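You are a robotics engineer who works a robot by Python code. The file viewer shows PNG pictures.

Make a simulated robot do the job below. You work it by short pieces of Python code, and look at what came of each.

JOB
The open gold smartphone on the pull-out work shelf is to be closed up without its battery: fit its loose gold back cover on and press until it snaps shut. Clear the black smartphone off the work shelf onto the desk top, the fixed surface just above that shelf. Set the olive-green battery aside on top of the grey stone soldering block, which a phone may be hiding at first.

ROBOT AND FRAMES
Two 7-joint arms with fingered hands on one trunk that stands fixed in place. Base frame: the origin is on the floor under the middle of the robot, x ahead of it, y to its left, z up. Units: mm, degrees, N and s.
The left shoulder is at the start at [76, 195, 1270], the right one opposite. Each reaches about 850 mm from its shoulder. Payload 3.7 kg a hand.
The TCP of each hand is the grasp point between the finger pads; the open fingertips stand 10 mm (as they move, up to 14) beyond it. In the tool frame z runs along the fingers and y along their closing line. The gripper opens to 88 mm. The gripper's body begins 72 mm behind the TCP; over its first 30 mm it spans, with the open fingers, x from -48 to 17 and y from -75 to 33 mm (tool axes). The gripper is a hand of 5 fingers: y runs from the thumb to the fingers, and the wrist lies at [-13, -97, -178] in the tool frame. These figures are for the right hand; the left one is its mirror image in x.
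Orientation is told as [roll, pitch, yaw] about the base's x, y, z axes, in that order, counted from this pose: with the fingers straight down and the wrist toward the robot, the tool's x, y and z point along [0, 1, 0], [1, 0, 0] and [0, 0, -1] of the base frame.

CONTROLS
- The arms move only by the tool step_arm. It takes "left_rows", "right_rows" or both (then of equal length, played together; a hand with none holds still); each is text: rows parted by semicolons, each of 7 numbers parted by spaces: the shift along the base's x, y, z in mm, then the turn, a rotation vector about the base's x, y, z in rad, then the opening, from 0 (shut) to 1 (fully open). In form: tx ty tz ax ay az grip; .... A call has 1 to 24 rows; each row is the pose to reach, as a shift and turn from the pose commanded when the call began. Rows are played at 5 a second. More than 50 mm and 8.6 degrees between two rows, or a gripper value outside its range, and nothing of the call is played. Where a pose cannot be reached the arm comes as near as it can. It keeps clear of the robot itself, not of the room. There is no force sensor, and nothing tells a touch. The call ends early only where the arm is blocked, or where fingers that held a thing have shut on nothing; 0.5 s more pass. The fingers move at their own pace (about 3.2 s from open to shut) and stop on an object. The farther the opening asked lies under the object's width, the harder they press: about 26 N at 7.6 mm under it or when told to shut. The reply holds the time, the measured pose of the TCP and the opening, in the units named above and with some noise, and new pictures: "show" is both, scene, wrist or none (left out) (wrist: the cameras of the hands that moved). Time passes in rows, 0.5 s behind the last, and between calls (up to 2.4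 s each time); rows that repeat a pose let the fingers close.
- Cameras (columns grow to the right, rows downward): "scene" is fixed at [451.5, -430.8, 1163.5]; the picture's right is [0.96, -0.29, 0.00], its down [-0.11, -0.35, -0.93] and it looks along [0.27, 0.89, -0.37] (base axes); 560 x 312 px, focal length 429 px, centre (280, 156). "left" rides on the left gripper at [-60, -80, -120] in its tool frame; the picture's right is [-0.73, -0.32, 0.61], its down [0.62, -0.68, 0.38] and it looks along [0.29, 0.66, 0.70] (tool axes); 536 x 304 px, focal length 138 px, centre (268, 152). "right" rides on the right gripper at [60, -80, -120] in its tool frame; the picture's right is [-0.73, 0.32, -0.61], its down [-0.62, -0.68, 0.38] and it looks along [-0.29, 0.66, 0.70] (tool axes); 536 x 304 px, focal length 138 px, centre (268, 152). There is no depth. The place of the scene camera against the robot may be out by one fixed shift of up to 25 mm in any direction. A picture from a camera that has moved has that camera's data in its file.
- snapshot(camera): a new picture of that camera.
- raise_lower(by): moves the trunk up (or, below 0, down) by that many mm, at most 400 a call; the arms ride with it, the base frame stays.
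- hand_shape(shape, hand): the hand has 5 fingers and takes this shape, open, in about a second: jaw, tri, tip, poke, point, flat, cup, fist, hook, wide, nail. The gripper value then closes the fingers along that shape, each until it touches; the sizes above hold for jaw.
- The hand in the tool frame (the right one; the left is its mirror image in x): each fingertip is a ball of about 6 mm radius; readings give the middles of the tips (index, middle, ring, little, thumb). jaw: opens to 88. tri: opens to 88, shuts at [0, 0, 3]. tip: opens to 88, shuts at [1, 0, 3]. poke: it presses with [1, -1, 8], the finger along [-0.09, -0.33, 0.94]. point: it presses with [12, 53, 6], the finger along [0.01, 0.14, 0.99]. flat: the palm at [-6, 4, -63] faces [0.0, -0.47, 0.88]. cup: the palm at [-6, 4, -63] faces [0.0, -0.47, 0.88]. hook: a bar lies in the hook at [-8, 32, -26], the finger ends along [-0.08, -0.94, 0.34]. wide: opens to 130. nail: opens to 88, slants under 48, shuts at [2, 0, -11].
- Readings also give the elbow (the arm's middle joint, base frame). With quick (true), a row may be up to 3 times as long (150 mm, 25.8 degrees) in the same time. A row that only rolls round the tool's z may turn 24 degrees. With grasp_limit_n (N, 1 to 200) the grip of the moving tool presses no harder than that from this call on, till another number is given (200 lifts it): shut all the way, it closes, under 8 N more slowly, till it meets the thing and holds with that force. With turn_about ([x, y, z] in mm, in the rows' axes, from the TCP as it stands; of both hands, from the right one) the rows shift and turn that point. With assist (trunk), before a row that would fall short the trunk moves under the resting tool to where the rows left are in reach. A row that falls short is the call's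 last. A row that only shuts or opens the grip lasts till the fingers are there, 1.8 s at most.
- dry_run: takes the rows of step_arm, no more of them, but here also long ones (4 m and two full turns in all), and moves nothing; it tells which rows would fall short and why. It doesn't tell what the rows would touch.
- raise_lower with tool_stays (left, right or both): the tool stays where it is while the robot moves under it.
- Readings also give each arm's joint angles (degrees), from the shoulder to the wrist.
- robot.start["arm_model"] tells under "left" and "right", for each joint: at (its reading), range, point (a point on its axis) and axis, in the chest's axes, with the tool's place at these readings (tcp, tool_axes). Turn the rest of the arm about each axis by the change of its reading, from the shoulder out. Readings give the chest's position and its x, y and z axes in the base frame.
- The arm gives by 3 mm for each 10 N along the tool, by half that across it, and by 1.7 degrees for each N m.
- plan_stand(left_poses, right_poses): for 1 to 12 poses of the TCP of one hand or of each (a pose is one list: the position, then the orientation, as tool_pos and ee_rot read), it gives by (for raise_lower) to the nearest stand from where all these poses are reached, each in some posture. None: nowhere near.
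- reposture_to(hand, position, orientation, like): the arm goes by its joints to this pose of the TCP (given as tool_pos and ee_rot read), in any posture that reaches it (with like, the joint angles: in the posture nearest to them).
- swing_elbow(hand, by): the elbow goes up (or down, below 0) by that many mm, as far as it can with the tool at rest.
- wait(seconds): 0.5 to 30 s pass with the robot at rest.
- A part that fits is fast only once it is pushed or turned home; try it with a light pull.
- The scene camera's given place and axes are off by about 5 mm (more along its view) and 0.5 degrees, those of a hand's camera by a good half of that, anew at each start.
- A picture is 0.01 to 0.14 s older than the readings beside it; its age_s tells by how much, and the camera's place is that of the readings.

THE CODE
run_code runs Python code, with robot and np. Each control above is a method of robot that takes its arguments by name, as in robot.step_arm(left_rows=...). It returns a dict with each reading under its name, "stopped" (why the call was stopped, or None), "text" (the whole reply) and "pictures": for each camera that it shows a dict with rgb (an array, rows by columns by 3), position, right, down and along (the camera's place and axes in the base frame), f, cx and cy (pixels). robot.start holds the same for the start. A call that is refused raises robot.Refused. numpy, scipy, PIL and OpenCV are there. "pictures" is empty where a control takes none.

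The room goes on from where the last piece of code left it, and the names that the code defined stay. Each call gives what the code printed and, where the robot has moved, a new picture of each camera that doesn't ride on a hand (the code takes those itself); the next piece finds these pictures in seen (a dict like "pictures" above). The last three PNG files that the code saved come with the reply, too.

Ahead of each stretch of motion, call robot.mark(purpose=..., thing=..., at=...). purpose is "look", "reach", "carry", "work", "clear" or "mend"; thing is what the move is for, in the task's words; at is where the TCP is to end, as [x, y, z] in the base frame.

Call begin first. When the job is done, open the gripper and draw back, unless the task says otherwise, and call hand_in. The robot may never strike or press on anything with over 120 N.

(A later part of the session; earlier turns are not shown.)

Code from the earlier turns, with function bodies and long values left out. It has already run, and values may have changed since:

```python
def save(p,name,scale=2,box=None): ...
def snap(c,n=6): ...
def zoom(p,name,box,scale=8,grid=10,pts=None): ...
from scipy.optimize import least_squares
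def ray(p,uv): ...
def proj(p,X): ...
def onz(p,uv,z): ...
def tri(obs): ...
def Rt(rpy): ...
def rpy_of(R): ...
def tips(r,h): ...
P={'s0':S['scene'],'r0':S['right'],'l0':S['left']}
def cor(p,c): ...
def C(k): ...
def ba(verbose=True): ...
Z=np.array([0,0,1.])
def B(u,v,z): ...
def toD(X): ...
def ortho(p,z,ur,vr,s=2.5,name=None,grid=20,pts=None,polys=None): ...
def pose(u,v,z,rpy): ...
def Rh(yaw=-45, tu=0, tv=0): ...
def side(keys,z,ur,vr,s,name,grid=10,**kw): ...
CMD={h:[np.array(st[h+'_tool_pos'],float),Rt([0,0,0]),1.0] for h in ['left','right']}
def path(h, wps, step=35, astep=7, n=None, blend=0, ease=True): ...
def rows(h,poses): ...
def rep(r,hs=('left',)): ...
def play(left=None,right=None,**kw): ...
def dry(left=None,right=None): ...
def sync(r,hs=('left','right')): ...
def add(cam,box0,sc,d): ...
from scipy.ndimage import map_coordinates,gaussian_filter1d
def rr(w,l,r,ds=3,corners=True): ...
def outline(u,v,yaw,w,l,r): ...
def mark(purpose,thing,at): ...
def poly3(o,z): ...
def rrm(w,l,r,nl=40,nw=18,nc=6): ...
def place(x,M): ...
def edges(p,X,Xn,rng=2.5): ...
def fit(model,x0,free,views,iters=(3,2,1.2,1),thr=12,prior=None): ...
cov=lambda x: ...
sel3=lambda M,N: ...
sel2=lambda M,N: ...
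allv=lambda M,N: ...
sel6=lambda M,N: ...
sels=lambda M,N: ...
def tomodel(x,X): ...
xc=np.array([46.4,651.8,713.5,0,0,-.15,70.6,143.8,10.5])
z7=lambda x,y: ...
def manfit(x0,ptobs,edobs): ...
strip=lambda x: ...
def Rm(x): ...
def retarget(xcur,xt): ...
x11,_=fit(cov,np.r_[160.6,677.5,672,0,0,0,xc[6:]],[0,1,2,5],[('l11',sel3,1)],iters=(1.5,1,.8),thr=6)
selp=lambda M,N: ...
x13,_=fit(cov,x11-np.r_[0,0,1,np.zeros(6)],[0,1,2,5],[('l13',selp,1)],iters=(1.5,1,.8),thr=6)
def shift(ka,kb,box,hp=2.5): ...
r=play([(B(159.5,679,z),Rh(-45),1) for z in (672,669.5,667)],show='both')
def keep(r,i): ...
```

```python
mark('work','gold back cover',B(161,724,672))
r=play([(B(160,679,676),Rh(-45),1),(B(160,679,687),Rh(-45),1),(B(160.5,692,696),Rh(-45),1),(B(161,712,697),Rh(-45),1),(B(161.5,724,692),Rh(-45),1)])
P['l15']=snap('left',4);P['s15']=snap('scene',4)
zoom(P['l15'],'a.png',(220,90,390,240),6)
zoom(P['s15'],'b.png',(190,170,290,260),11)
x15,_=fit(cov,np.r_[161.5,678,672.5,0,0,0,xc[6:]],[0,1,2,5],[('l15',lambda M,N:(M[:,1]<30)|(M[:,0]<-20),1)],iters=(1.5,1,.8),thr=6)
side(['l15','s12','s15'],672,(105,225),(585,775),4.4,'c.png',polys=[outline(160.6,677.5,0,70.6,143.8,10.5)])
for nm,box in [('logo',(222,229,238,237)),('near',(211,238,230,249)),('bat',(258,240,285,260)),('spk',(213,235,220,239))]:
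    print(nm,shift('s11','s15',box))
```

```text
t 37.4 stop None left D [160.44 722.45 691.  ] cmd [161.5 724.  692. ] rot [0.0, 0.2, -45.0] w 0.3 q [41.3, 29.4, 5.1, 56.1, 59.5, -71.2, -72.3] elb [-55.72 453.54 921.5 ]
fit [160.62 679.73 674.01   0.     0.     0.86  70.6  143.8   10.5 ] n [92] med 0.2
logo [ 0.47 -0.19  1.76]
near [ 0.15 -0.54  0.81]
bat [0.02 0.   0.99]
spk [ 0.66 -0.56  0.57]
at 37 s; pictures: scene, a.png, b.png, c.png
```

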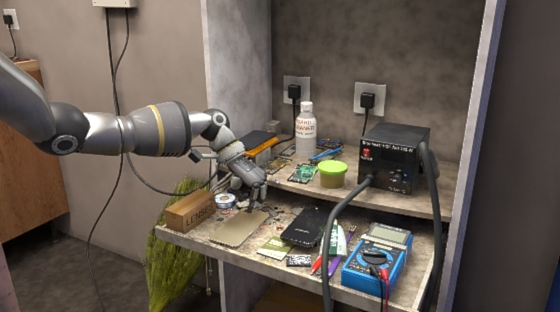

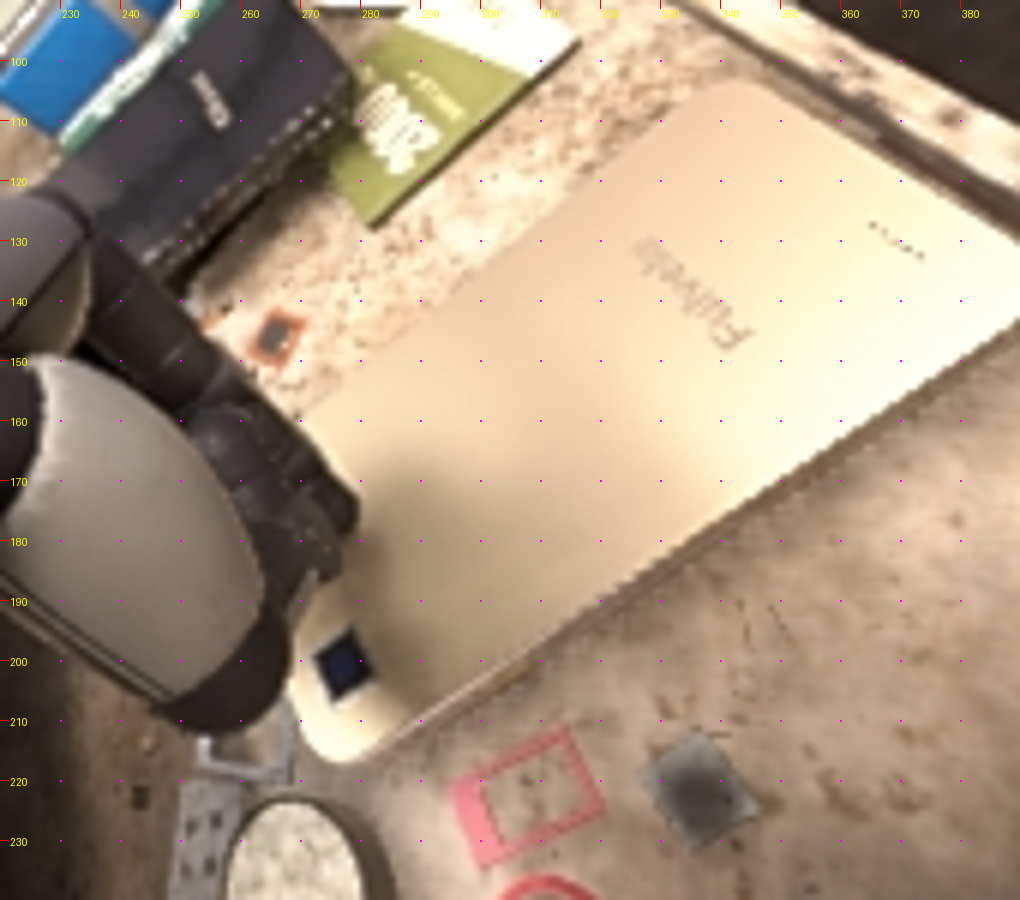

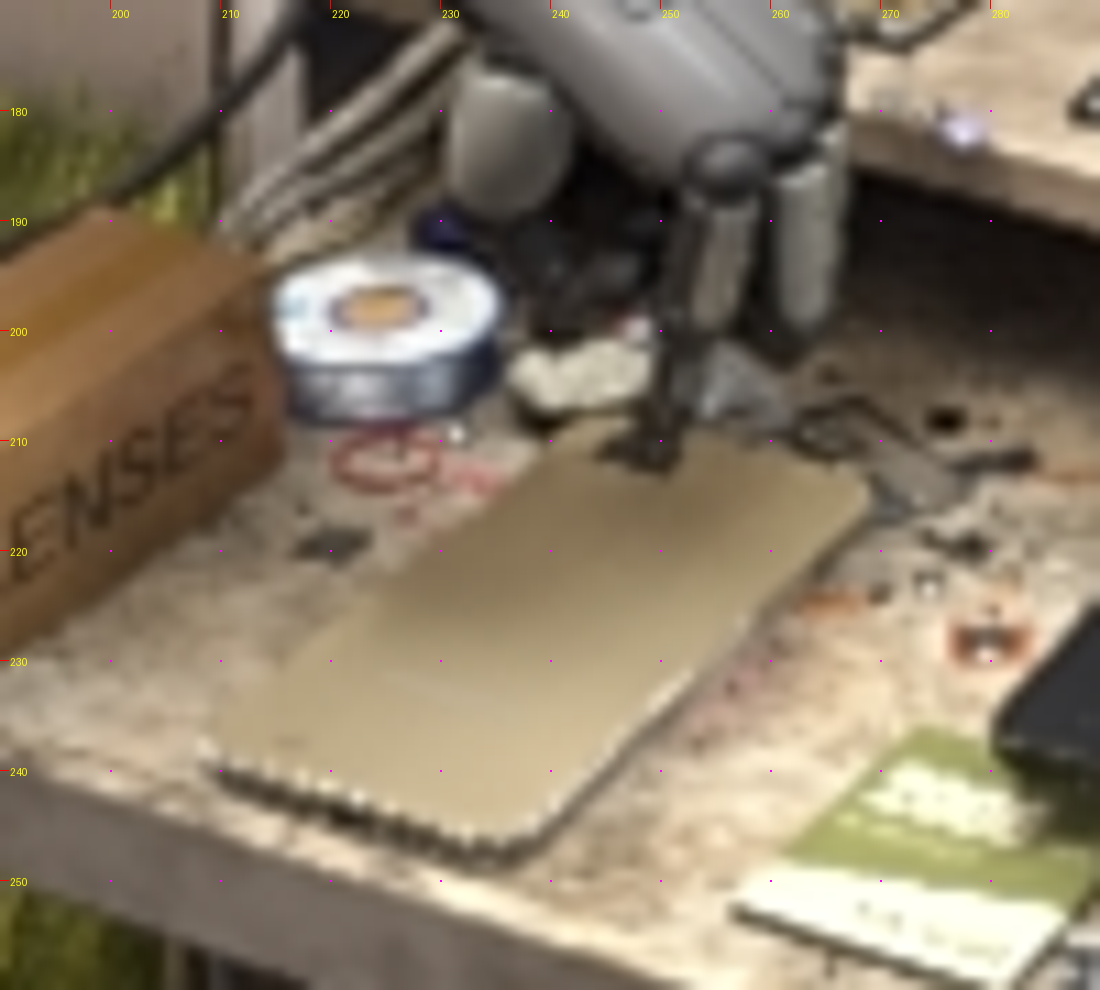

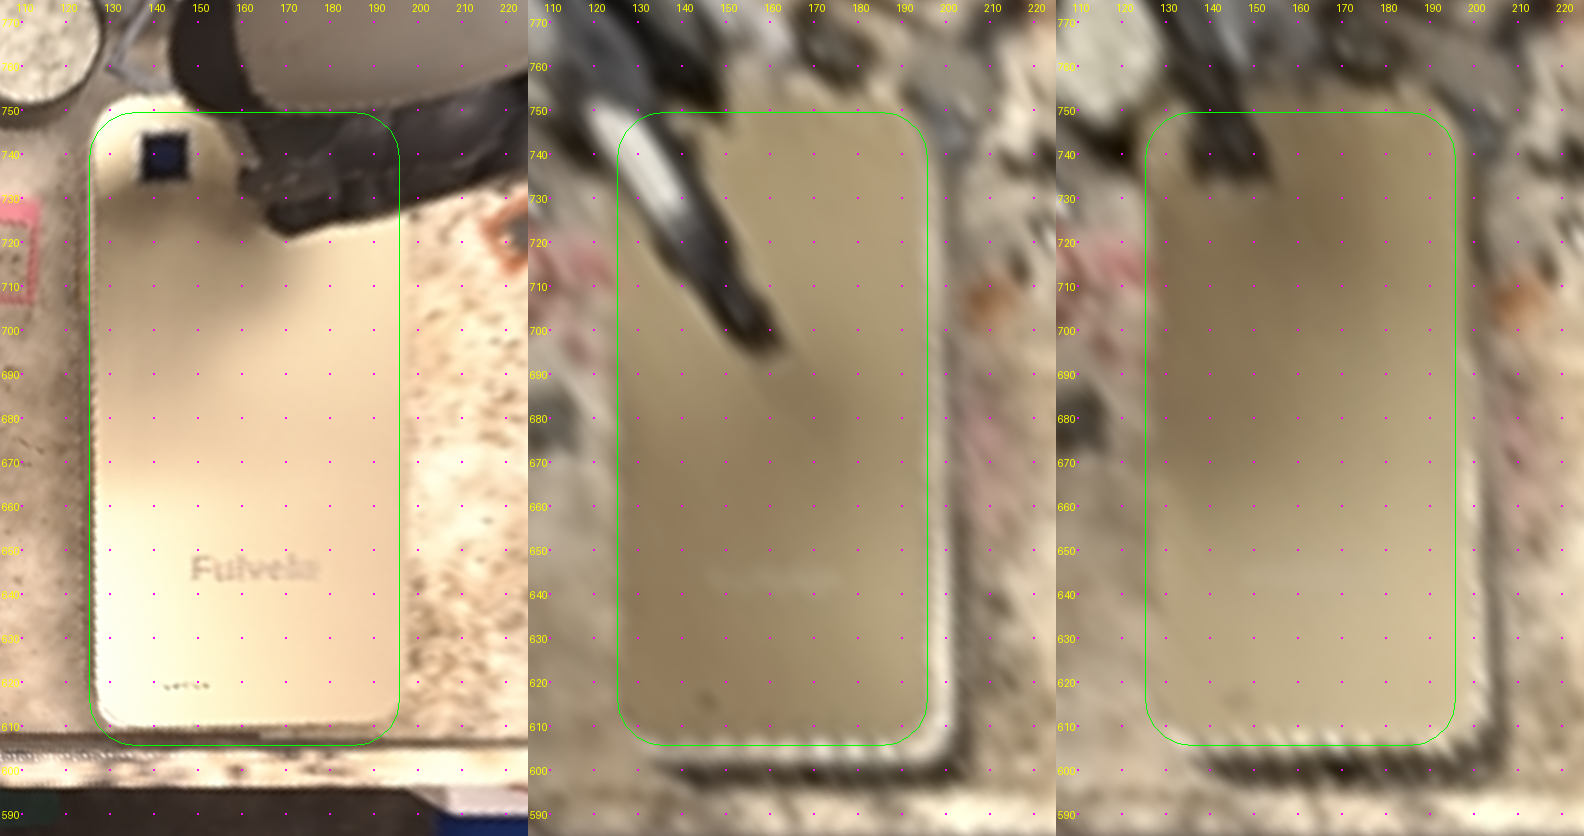

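```python
r=play([(B(161,724,z),Rh(-45),1) for z in (686,682,678,674,670,668)]);print(toD(tips(r,'left'))[0])
mark('work','gold back cover',B(161,634,668))
r=play([(B(161,724,677),Rh(-45),1),(B(161,724,688),Rh(-45),1),(B(161,712,697),Rh(-45),1),(B(161.5,692,699),Rh(-45),1),(B(161.5,678.5,698),Rh(-45),1)])
P['l16']=snap('left',4);P['s16']=snap('scene',4)
print(toD(P['l12']['position']),toD(P['l16']['position']))
zoom(P['l16'],'a.png',(220,100,370,240),7)
zoom(P['s16'],'b.png',(190,170,290,260),11)
x16,_=fit(cov,np.r_[161.5,678,673.5,0,0,0,xc[6:]],[0,1,2,5],[('l16',sel3,1)],iters=(1.5,1,.8),thr=6)
side(['l11','l12','l16'],672,(105,225),(585,775),4.4,'c.png',polys=[outline(160.6,677.5,0,70.6,143.8,10.5)])
for nm,box in [('cam',(248,212,260,228)),('logo',(298,154,316,178)),('spk',(328,156,339,167)),('bat',(275,106,296,132)),('junk',(226,194,238,226)),('pink',(272,230,290,245)),('lip',(322,122,350,148)),('btn',(272,218,283,228))]:
    print(nm,shift('l11','l12',box),shift('l12','l16',box))
```

```text
t 39.1 stop None left D [164.05 724.64 680.2 ] cmd [161. 724. 668.] rot [0.1, -0.6, -44.8] w 0.3 q [43.3, 28.4, 4.7, 50.9, 60.0, -69.0, -75.7] elb [-45.89 460.11 925.  ]
[160.06 721.93 680.45]
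t 40.9 stop None left D [160.09 679.95 695.7 ] cmd [161.5 678.5 698. ] rot [0.0, 0.1, -45.0] w 0.3 q [31.7, 27.6, 7.6, 71.9, 57.3, -73.0, -64.6] elb [-79.34 421.72 899.5 ]
[ 81.11 616.95 817.3 ] [ 81.95 619.21 817.4 ]
fit [161.56 676.9  672.87   0.     0.     0.98  70.6  143.8   10.5 ] n [61] med 0.2
cam [-0.02 -0.1   0.99] [0.06 1.36 0.89]
logo [-0.08 -0.16  0.9 ] [-0.91  0.65  0.93]
spk [ 0.02 -0.02  0.96] [-1.23  0.3   0.61]
bat [ 0.01 -0.21  0.92] [ 0.34 -0.3   1.02]
junk [ 0.05 -0.15  0.99] [0.14 0.08 0.8 ]
pink [ 0.01 -0.01  0.91] [ 0.61 -0.16  0.83]
lip [-0.05 -0.2   0.95] [ 0.43 -0.42  1.04]
btn [-1.05  0.41  0.22] [0.14 0.77 0.72]
at 41 s; pictures: scene, a.png, b.png, c.png
```

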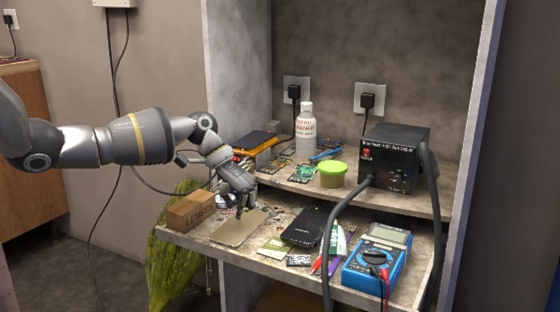

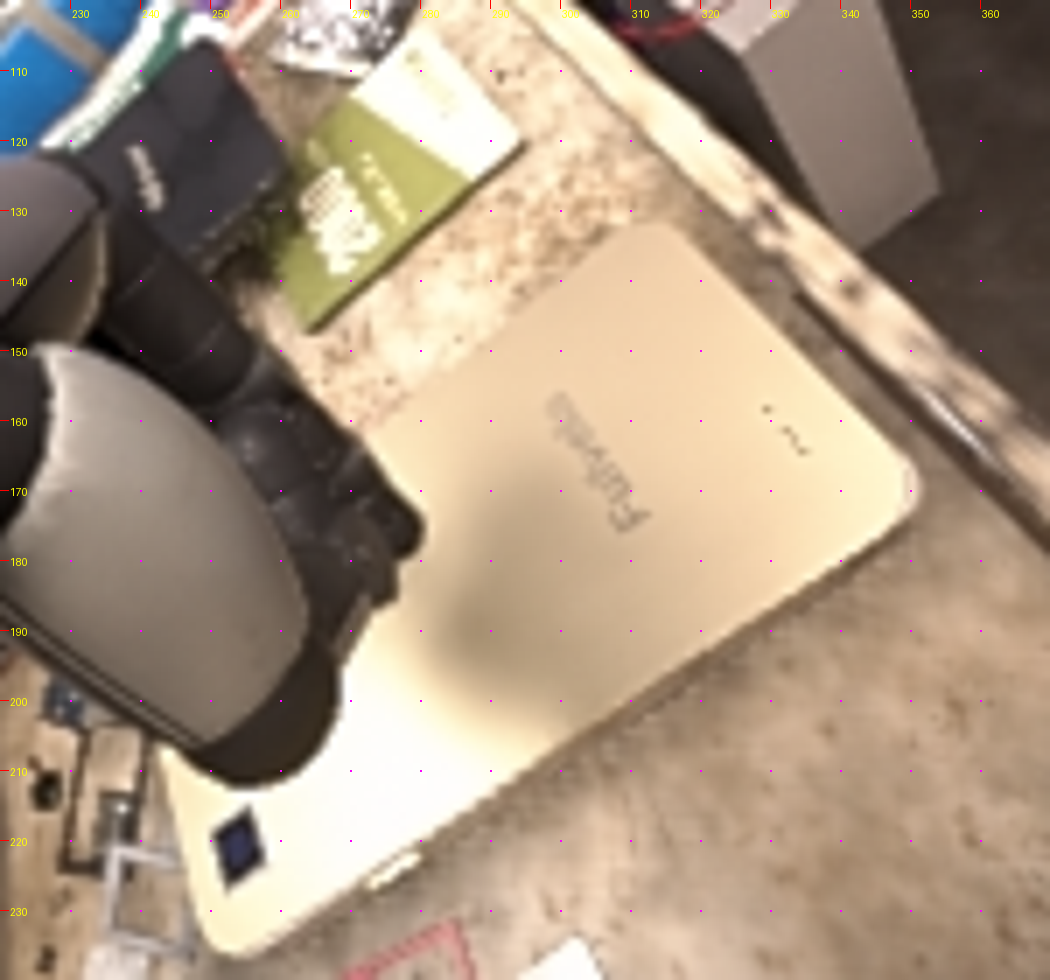

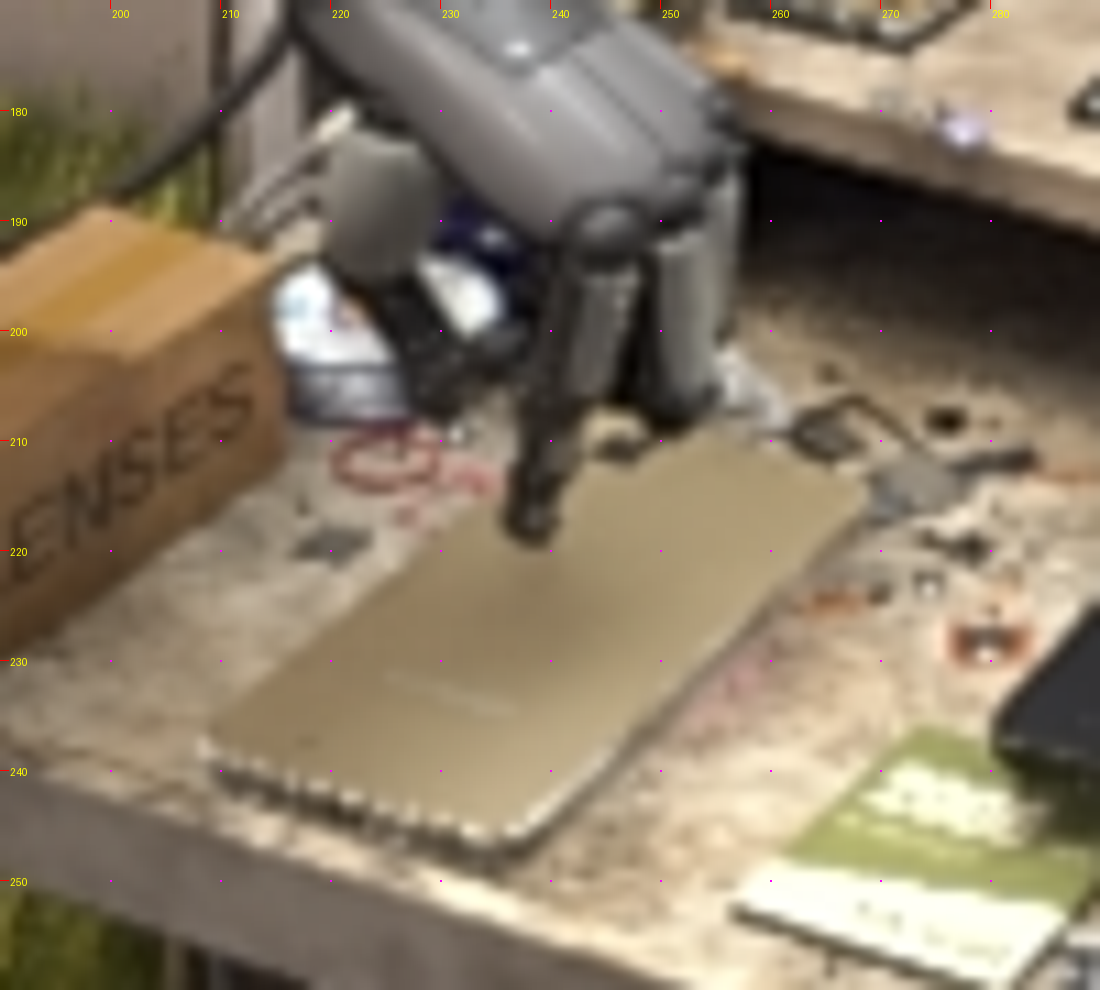

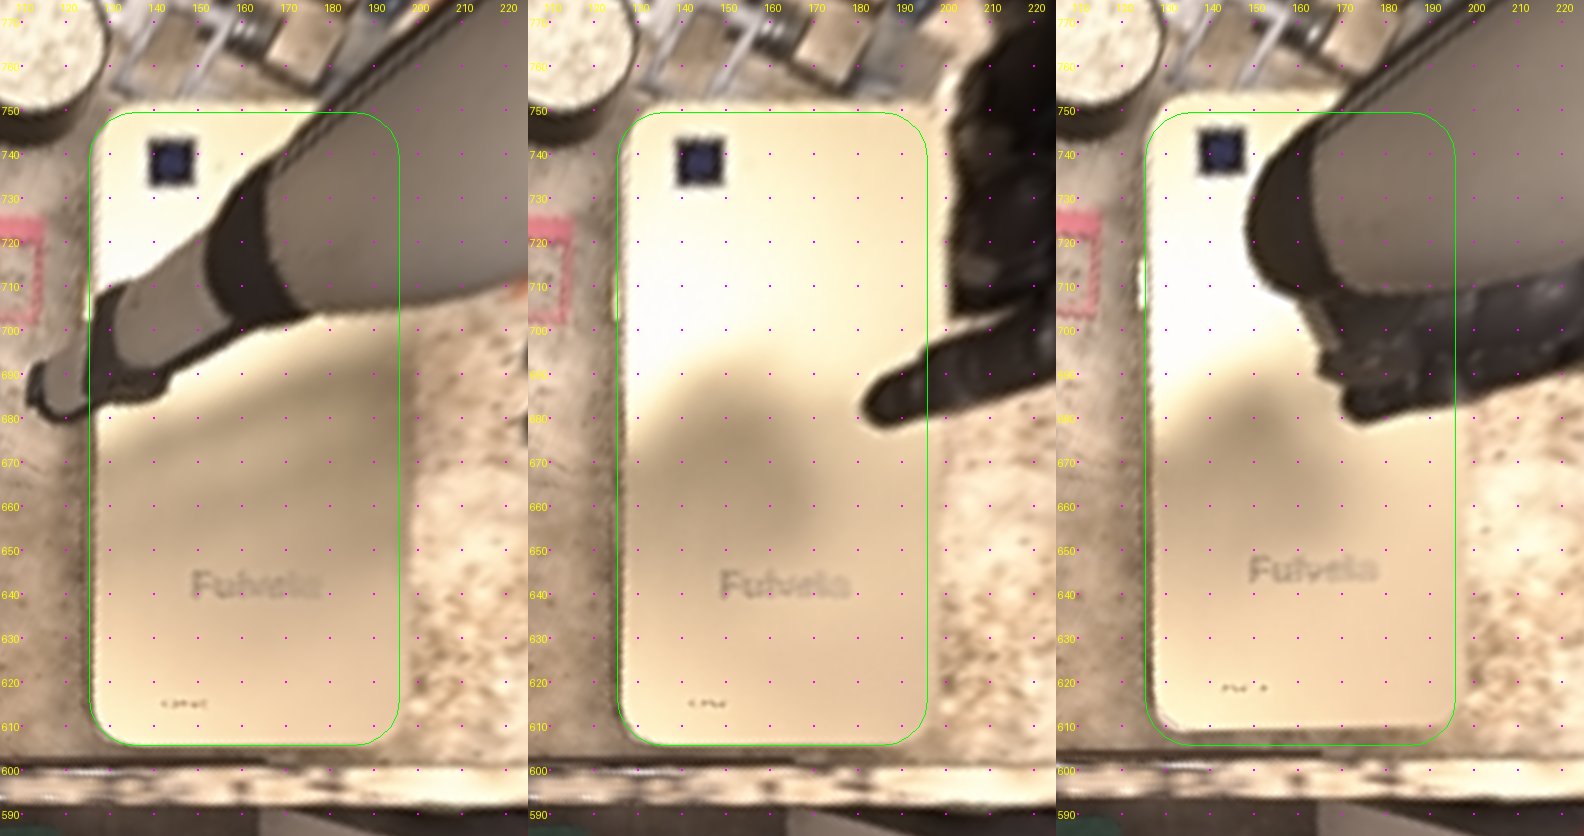

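```python
r=play([(B(161.5,660,697),Rh(-45),1),(B(162,641,693),Rh(-45),1)]+[(B(162,635,z),Rh(-45),1) for z in (688,683,678,674,670,667)]);print(toD(tips(r,'left'))[0])
mark('work','gold back cover',B(162,679,677))
r=play([(B(162,635,677),Rh(-45),1),(B(162,635,688),Rh(-45),1),(B(162,648,698),Rh(-45),1),(B(162,668,700),Rh(-44.5),1),(B(162,679,700),Rh(-44),1)])
r=robot.hand_shape(shape='tri',hand='left');rep(r);print(r['left_fingertips'])
P['l17']=snap('left',4);P['s17']=snap('scene',4)
zoom(P['l17'],'a.png',(220,100,370,240),7)
zoom(P['s17'],'b.png',(190,170,290,260),11)
x17,_=fit(cov,np.r_[161.5,679,673.5,0,0,1.2,xc[6:]],[0,1,2,5],[('l17',sel3,1)],iters=(1.2,1,.8),thr=6)
side(['l16','l17','s17'],673.5,(105,225),(585,775),4.4,'c.png',polys=[outline(160.6,677.5,0,70.6,143.8,10.5)])
```

```text
t 43.0 stop None left D [163.41 635.19 676.1 ] cmd [162. 635. 667.] rot [0.1, -0.5, -45.0] w 0.3 q [24.8, 25.0, 7.4, 78.9, 56.1, -70.0, -62.2] elb [-92.21 383.96 878.4 ]
[157.61 632.09 675.84]
t 44.8 stop None left D [162.85 677.48 698.5 ] cmd [162. 679. 700.] rot [0.0, 0.0, -44.2] w 0.3 q [31.2, 27.9, 7.1, 73.0, 57.5, -72.5, -63.0] elb [-81.67 417.69 897.1 ]
t 45.7 stop None left D [162.63 677.27 698.2 ] cmd [162. 679. 700.] rot [0.1, 0.1, -44.2] w 79.9 q [31.2, 27.9, 7.1, 73.0, 57.4, -72.5, -63.0] elb [-84.71 415.5  899.6 ]
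[[-5.8, 47.5, 2.8], [7.9, 43.9, 4.0], [21.9, -6.5, -47.4], [31.1, -7.5, -51.7], [-0.5, -48.8, 1.5]]
fit [161.49 678.66 673.72   0.     0.     2.01  70.6  143.8   10.5 ] n [34] med 0.24
at 46 s; pictures: scene, a.png, b.png, c.png
```

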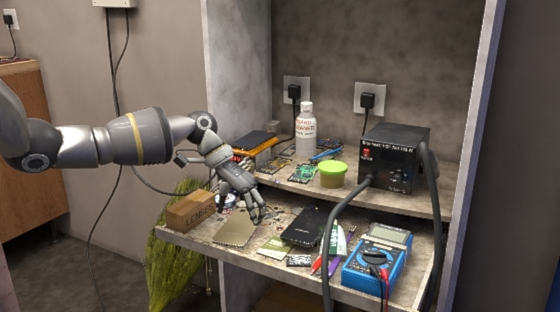

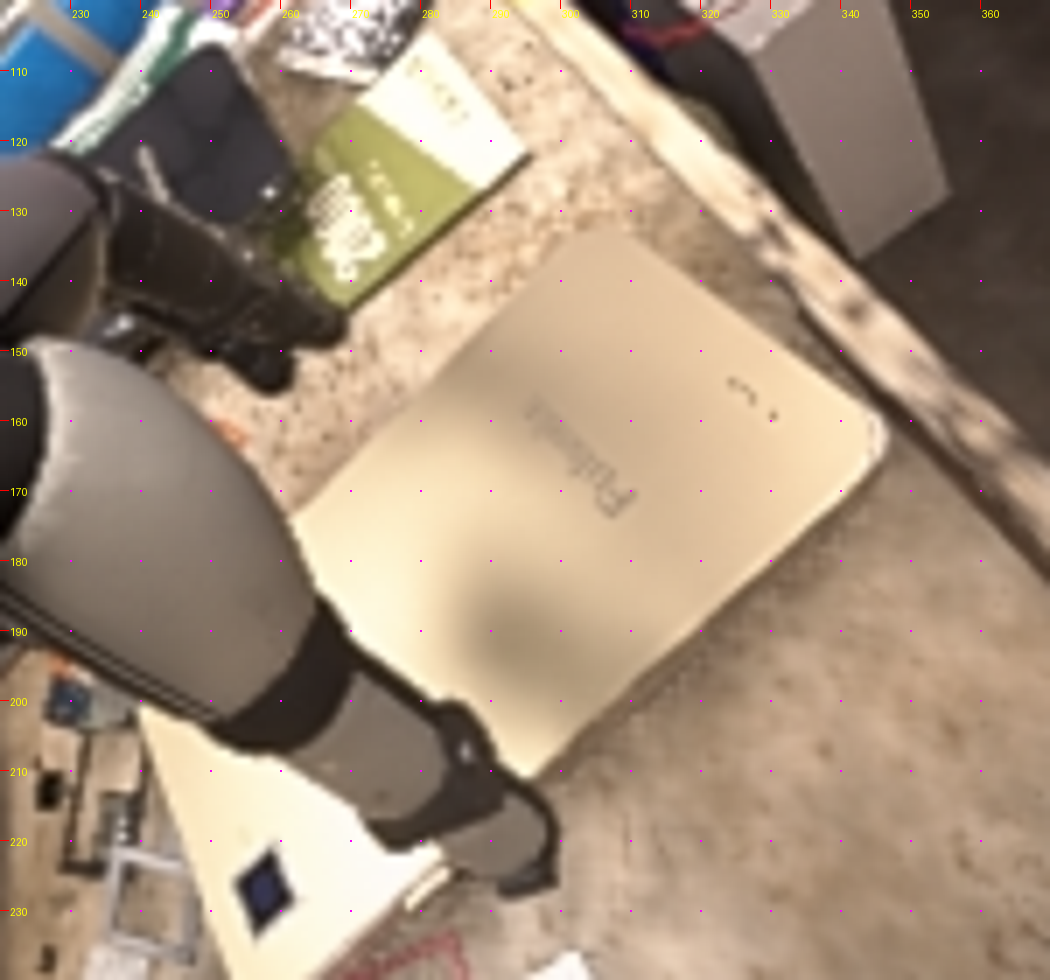

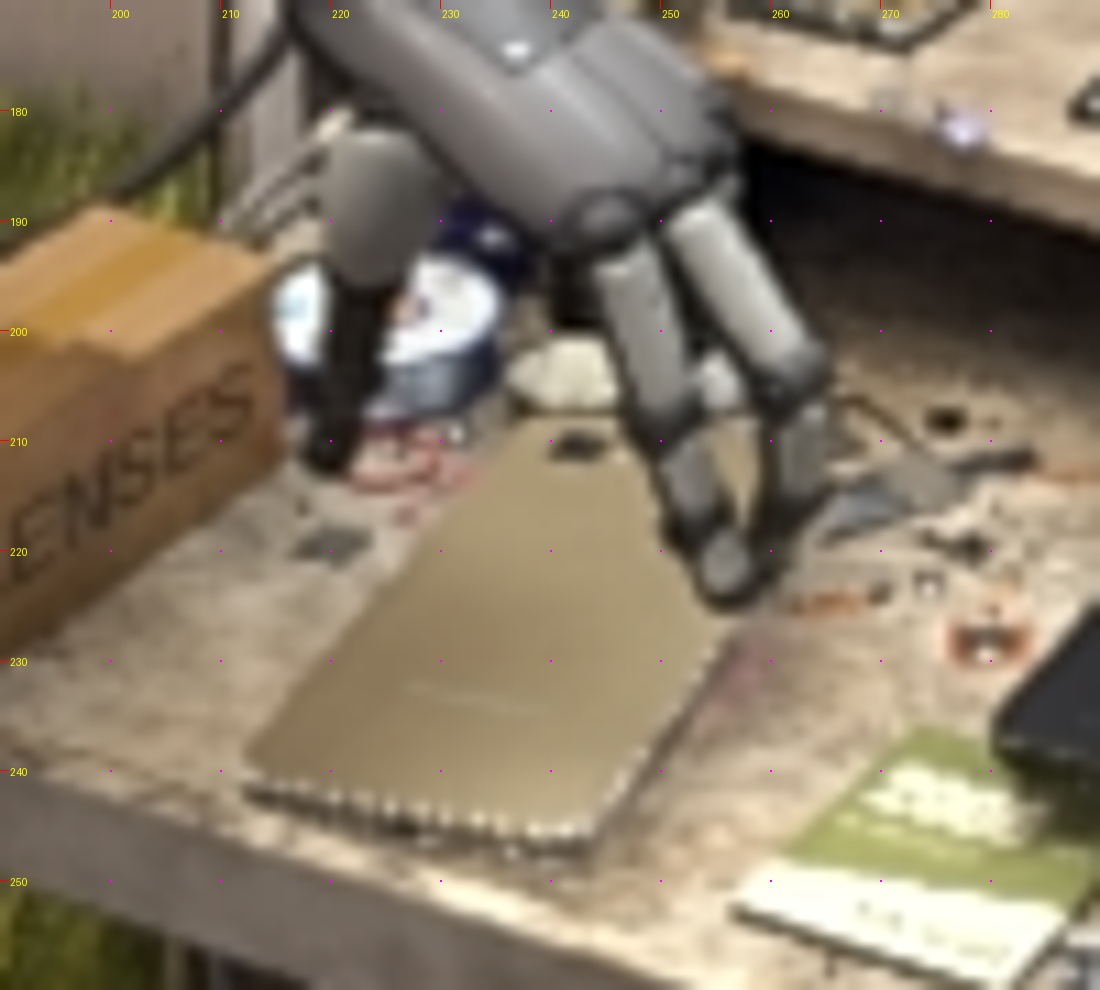

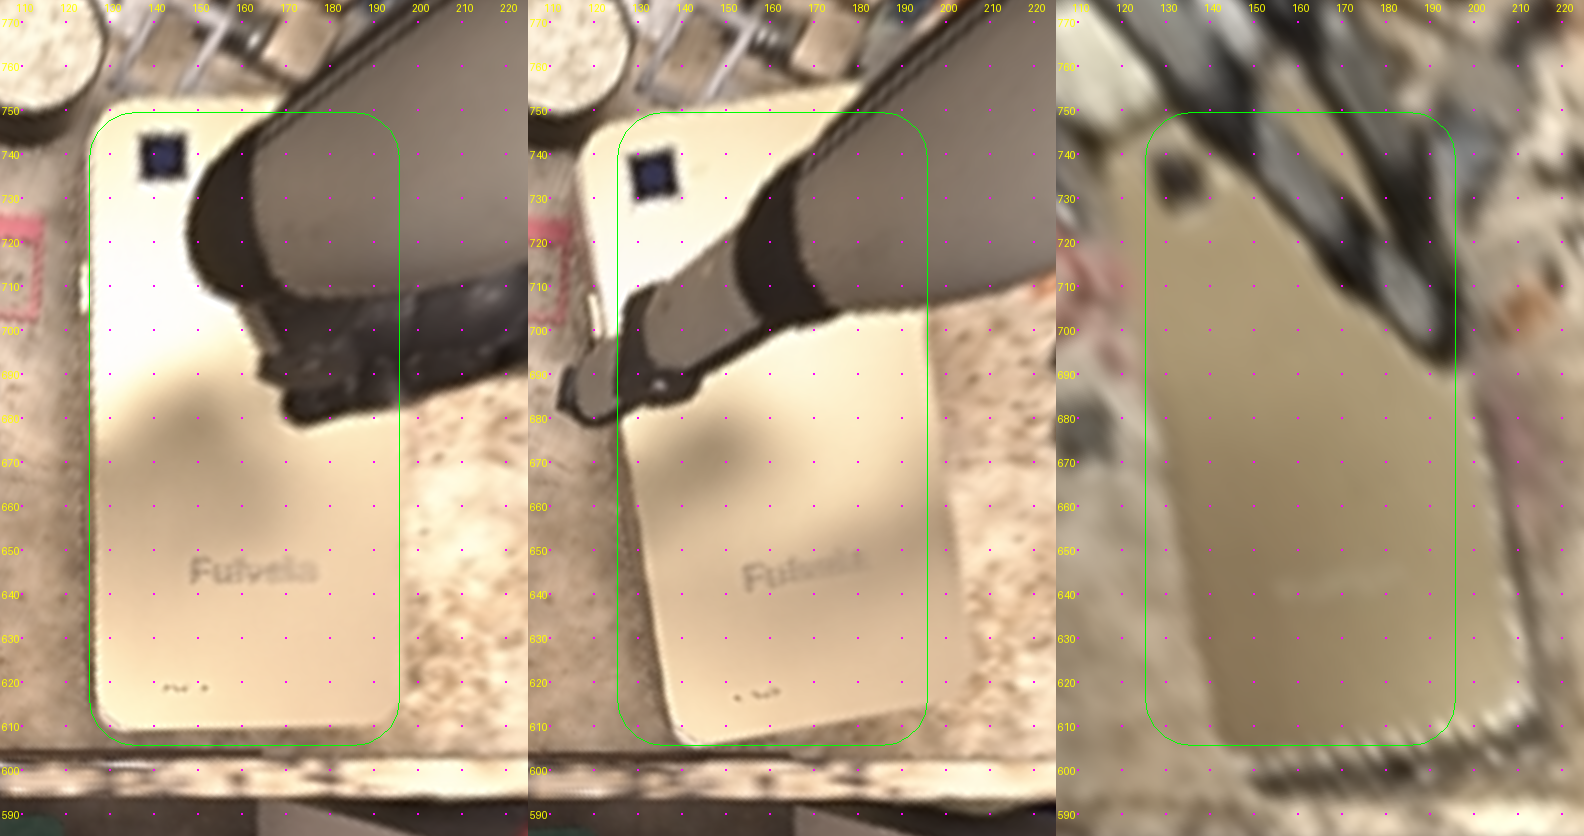

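```python
x17,_=fit(cov,np.r_[161.3,680.5,673.5,0,0,10.5,xc[6:]],[0,1,2,5],[('l17',sel3,1)],iters=(1.5,1,.8),thr=6)
fit(cov,x17,range(6),[('l17',sel3,1)],iters=(1,.8),thr=6)
fit(cov,x17,[0,1,5,6,7],[('s17',lambda M,N:(M[:,1]<0)|(M[:,0]<-25),1)],iters=(1.5,1,.8),thr=6)
P['r17']=snap('right',6)
save(P['r17'],'a.png',3)
zoom(P['l17'],'b.png',(235,140,360,255),9)
```

```text
fit [161.7  681.33 672.6    0.     0.     9.75  70.6  143.8   10.5 ] n [75] med 0.21
fit [162.6  680.89 671.59   2.59  -2.77  10.6   70.6  143.8   10.5 ] n [74] med 0.11
fit [163.01 683.15 672.6    0.     0.    11.05  73.21 150.93  10.5 ] n [72] med 0.1
at 46 s; pictures: a.png, b.png
```

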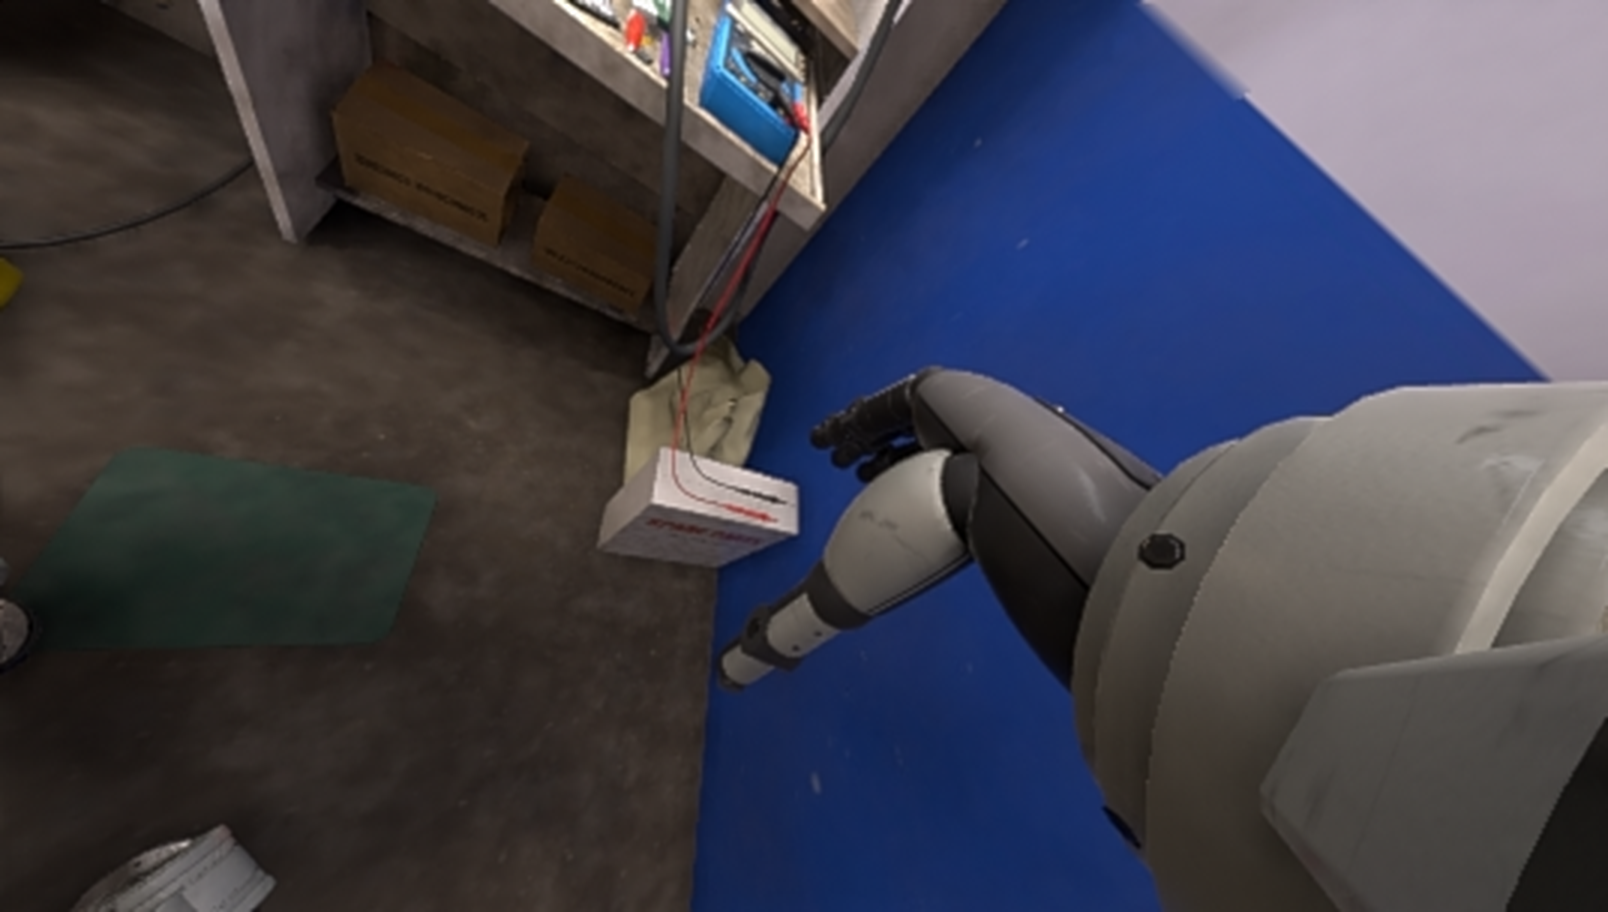

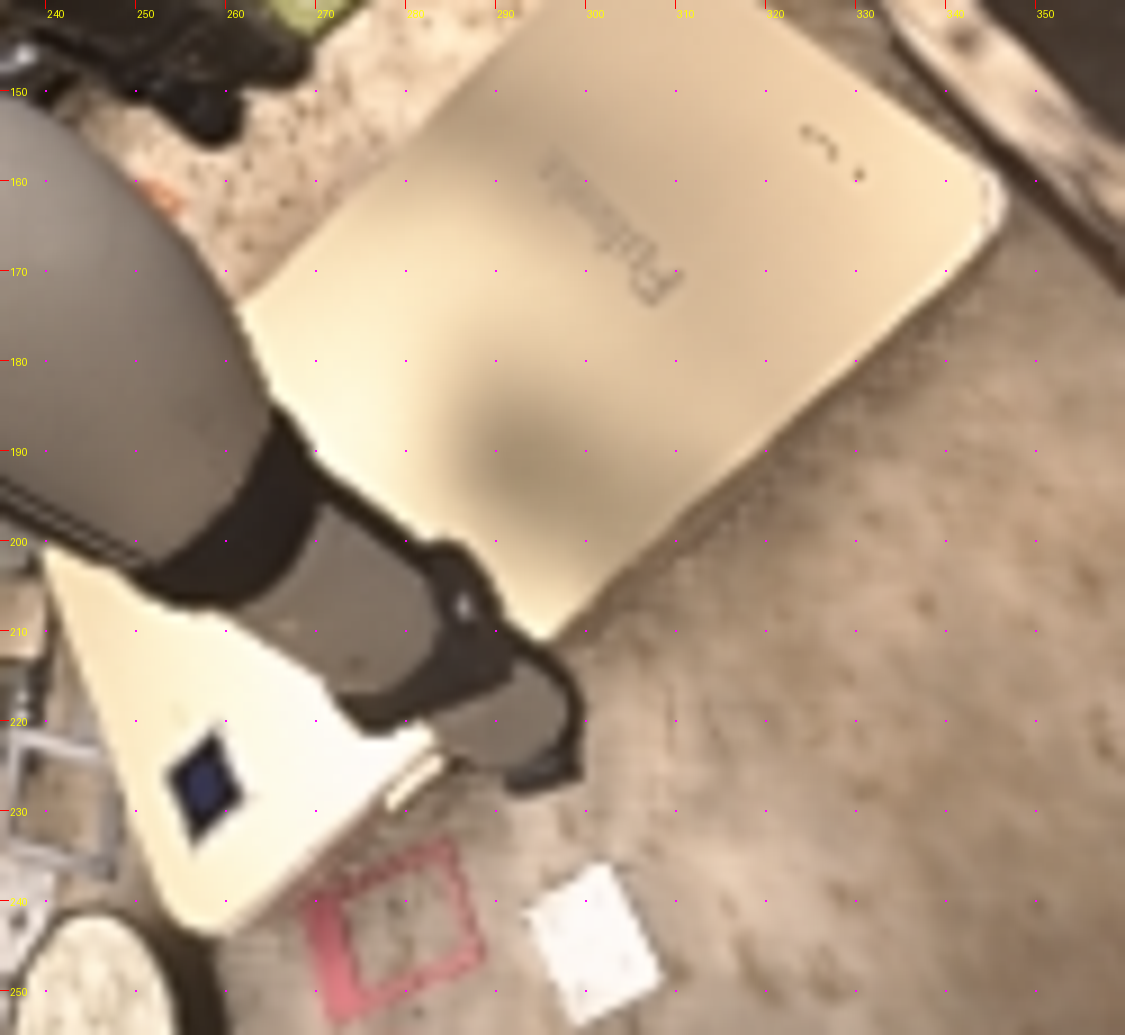

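```python
CMD['left'][2]=1.
Rg=Rh(-34.8);p=B(162,681.3,677.4)
r=play(path('left',[(p+Z*10,Rg,1),(p,Rg,.95)],n=5)+[(p,Rg,0)],grasp_limit_n=8);print(r['left_fingertips']);print(toD(tips(r,'left')))
r=play([(p+Z*z,Rg,0) for z in (3,7,11)],show='both');print(r['left_fingertips']);keep(r,18)
zoom(P['l18'],'a.png',(220,100,370,250),7)
zoom(P['s18'],'b.png',(190,170,290,260),11)
```

```text
t 48.7 stop None left D [162.49 681.09 677.6 ] cmd [162.  681.3 677.4] rot [-0.1, 0.0, -34.9] w 65.2 q [29.6, 25.5, 8.4, 72.2, 53.0, -66.2, -56.6] elb [-79.34 408.71 890.2 ]
[[-8.1, 40.0, 3.0], [6.6, 40.1, 3.1], [20.7, -5.8, -50.7], [29.1, -6.9, -54.5], [0.2, -38.3, 2.2]]
[[203.29 680.12 674.61]
 [200.82 694.61 674.49]
 [153.14 700.53 728.26]
 [150.58 708.62 732.05]
 [124.75 674.56 675.4 ]]
t 50.4 stop None left D [163.48 679.39 688.8 ] cmd [162.  681.3 688.4] rot [-0.1, 0.0, -34.9] w 53.8 q [29.2, 26.0, 8.6, 74.6, 52.9, -67.6, -54.9] elb [-82.52 402.56 889.9 ]
[[-7.2, 32.4, 2.5], [7.1, 38.6, 4.1], [21.0, -4.4, -54.5], [31.5, -3.3, -59.4], [-0.3, -30.1, 3.0]]
at 50 s; pictures: scene, a.png, b.png
```

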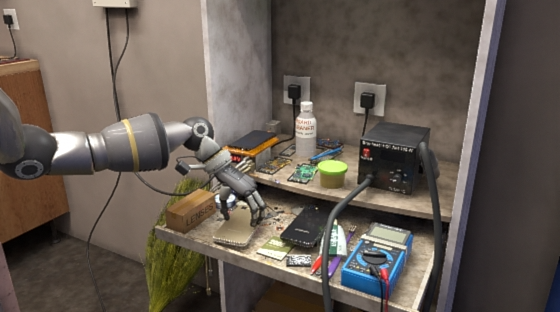

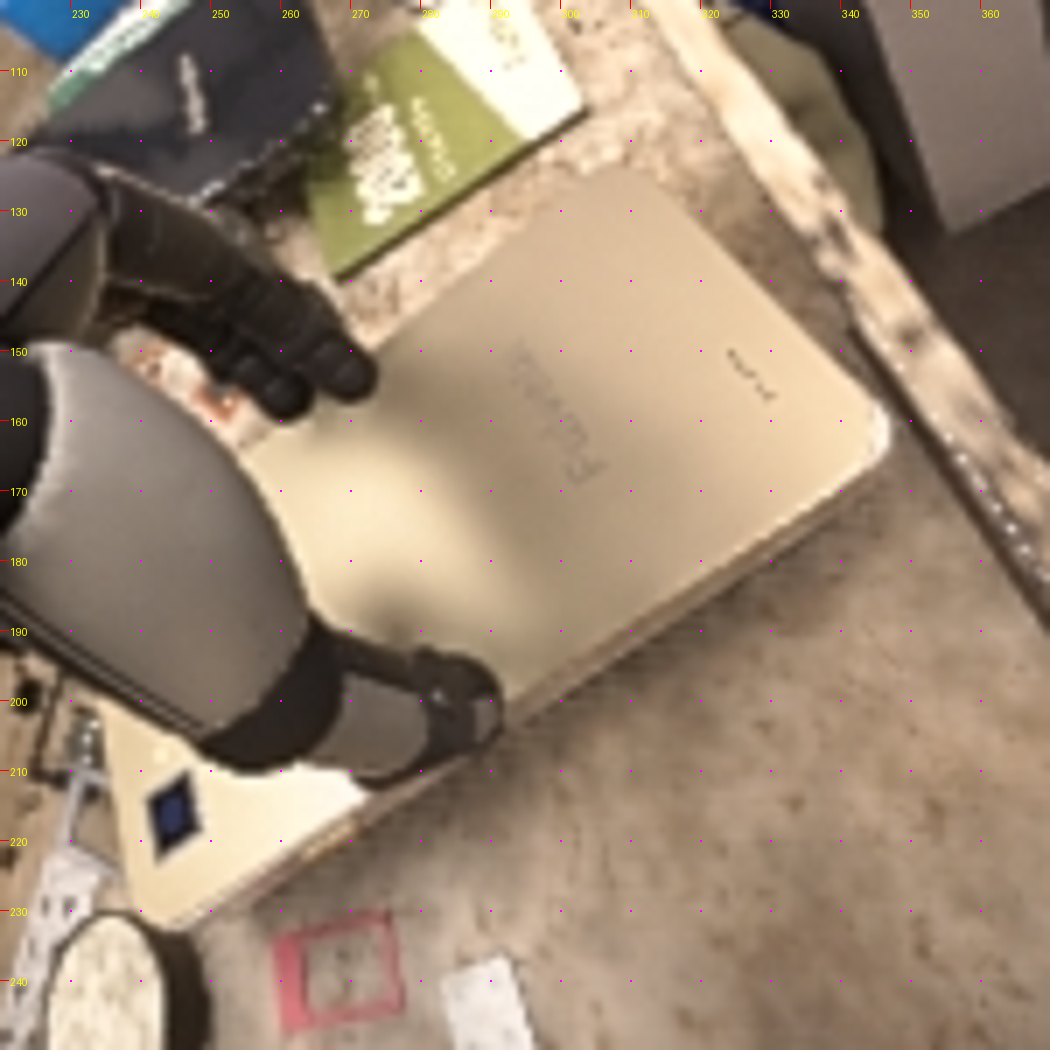

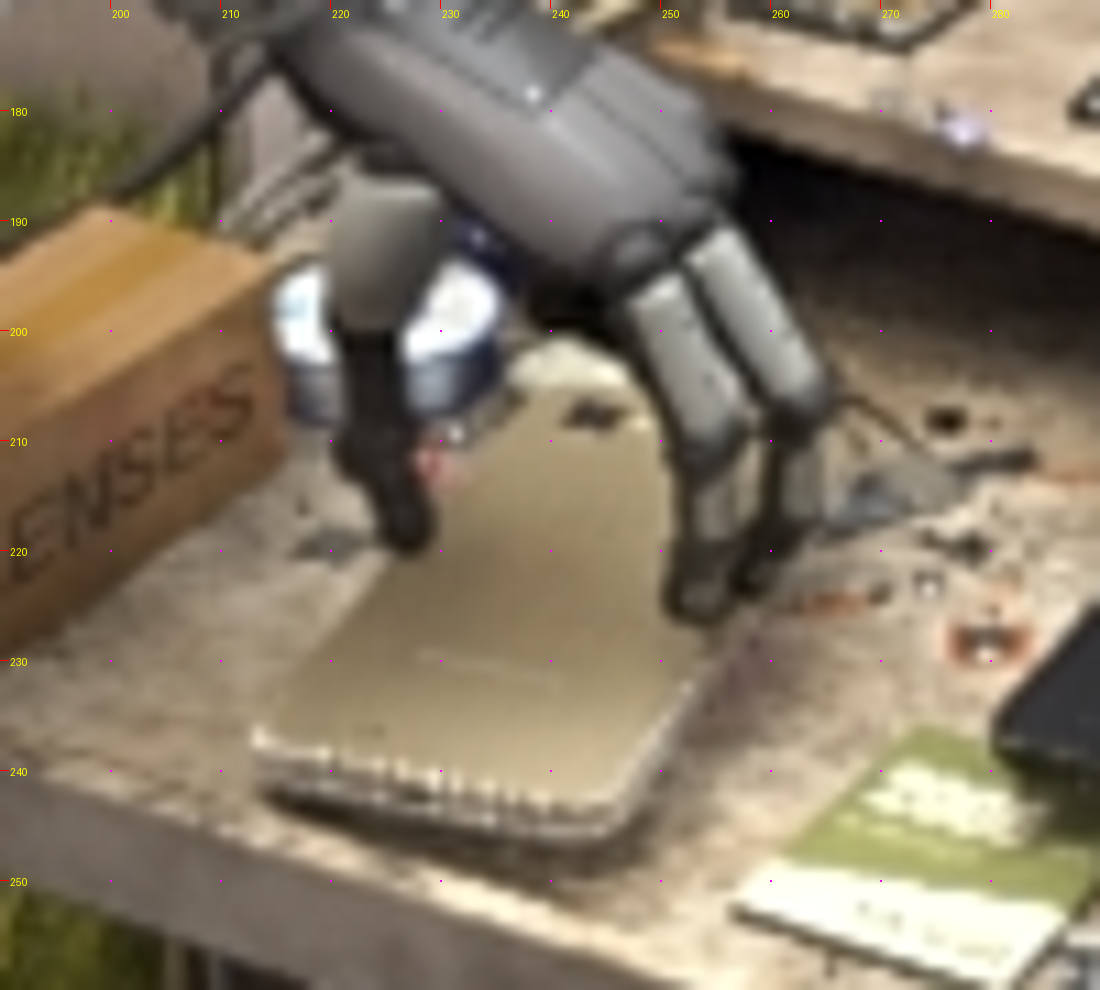

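```python
P['l19']=snap('left',4);P['s19']=snap('scene',4)
zoom(P['l19'],'a.png',(220,100,370,250),7)
zoom(P['s19'],'b.png',(190,170,290,260),11)
x18,_=fit(cov,x17+np.r_[1,0,6,np.zeros(6)],range(6),[('l18',sel3,1)],iters=(2,1.5,1,.8),thr=6)
x19,_=fit(cov,x17,[0,1,2,5],[('l19',sel3,1)],iters=(2,1.5,1,.8),thr=6)
side(['l17','l19','s19'],673.5,(105,225),(585,775),4.4,'c.png',polys=[outline(161.5,680.5,10.3,70.6,143.8,10.5)])
```

```text
fit [163.56 681.95 679.61   0.71   4.57  10.39  70.6  143.8   10.5 ] n [59] med 0.09
fit [159.55 680.99 676.46   0.     0.    10.75  70.6  143.8   10.5 ] n [35] med 0.09
at 50 s; pictures: a.png, b.png, c.png
```

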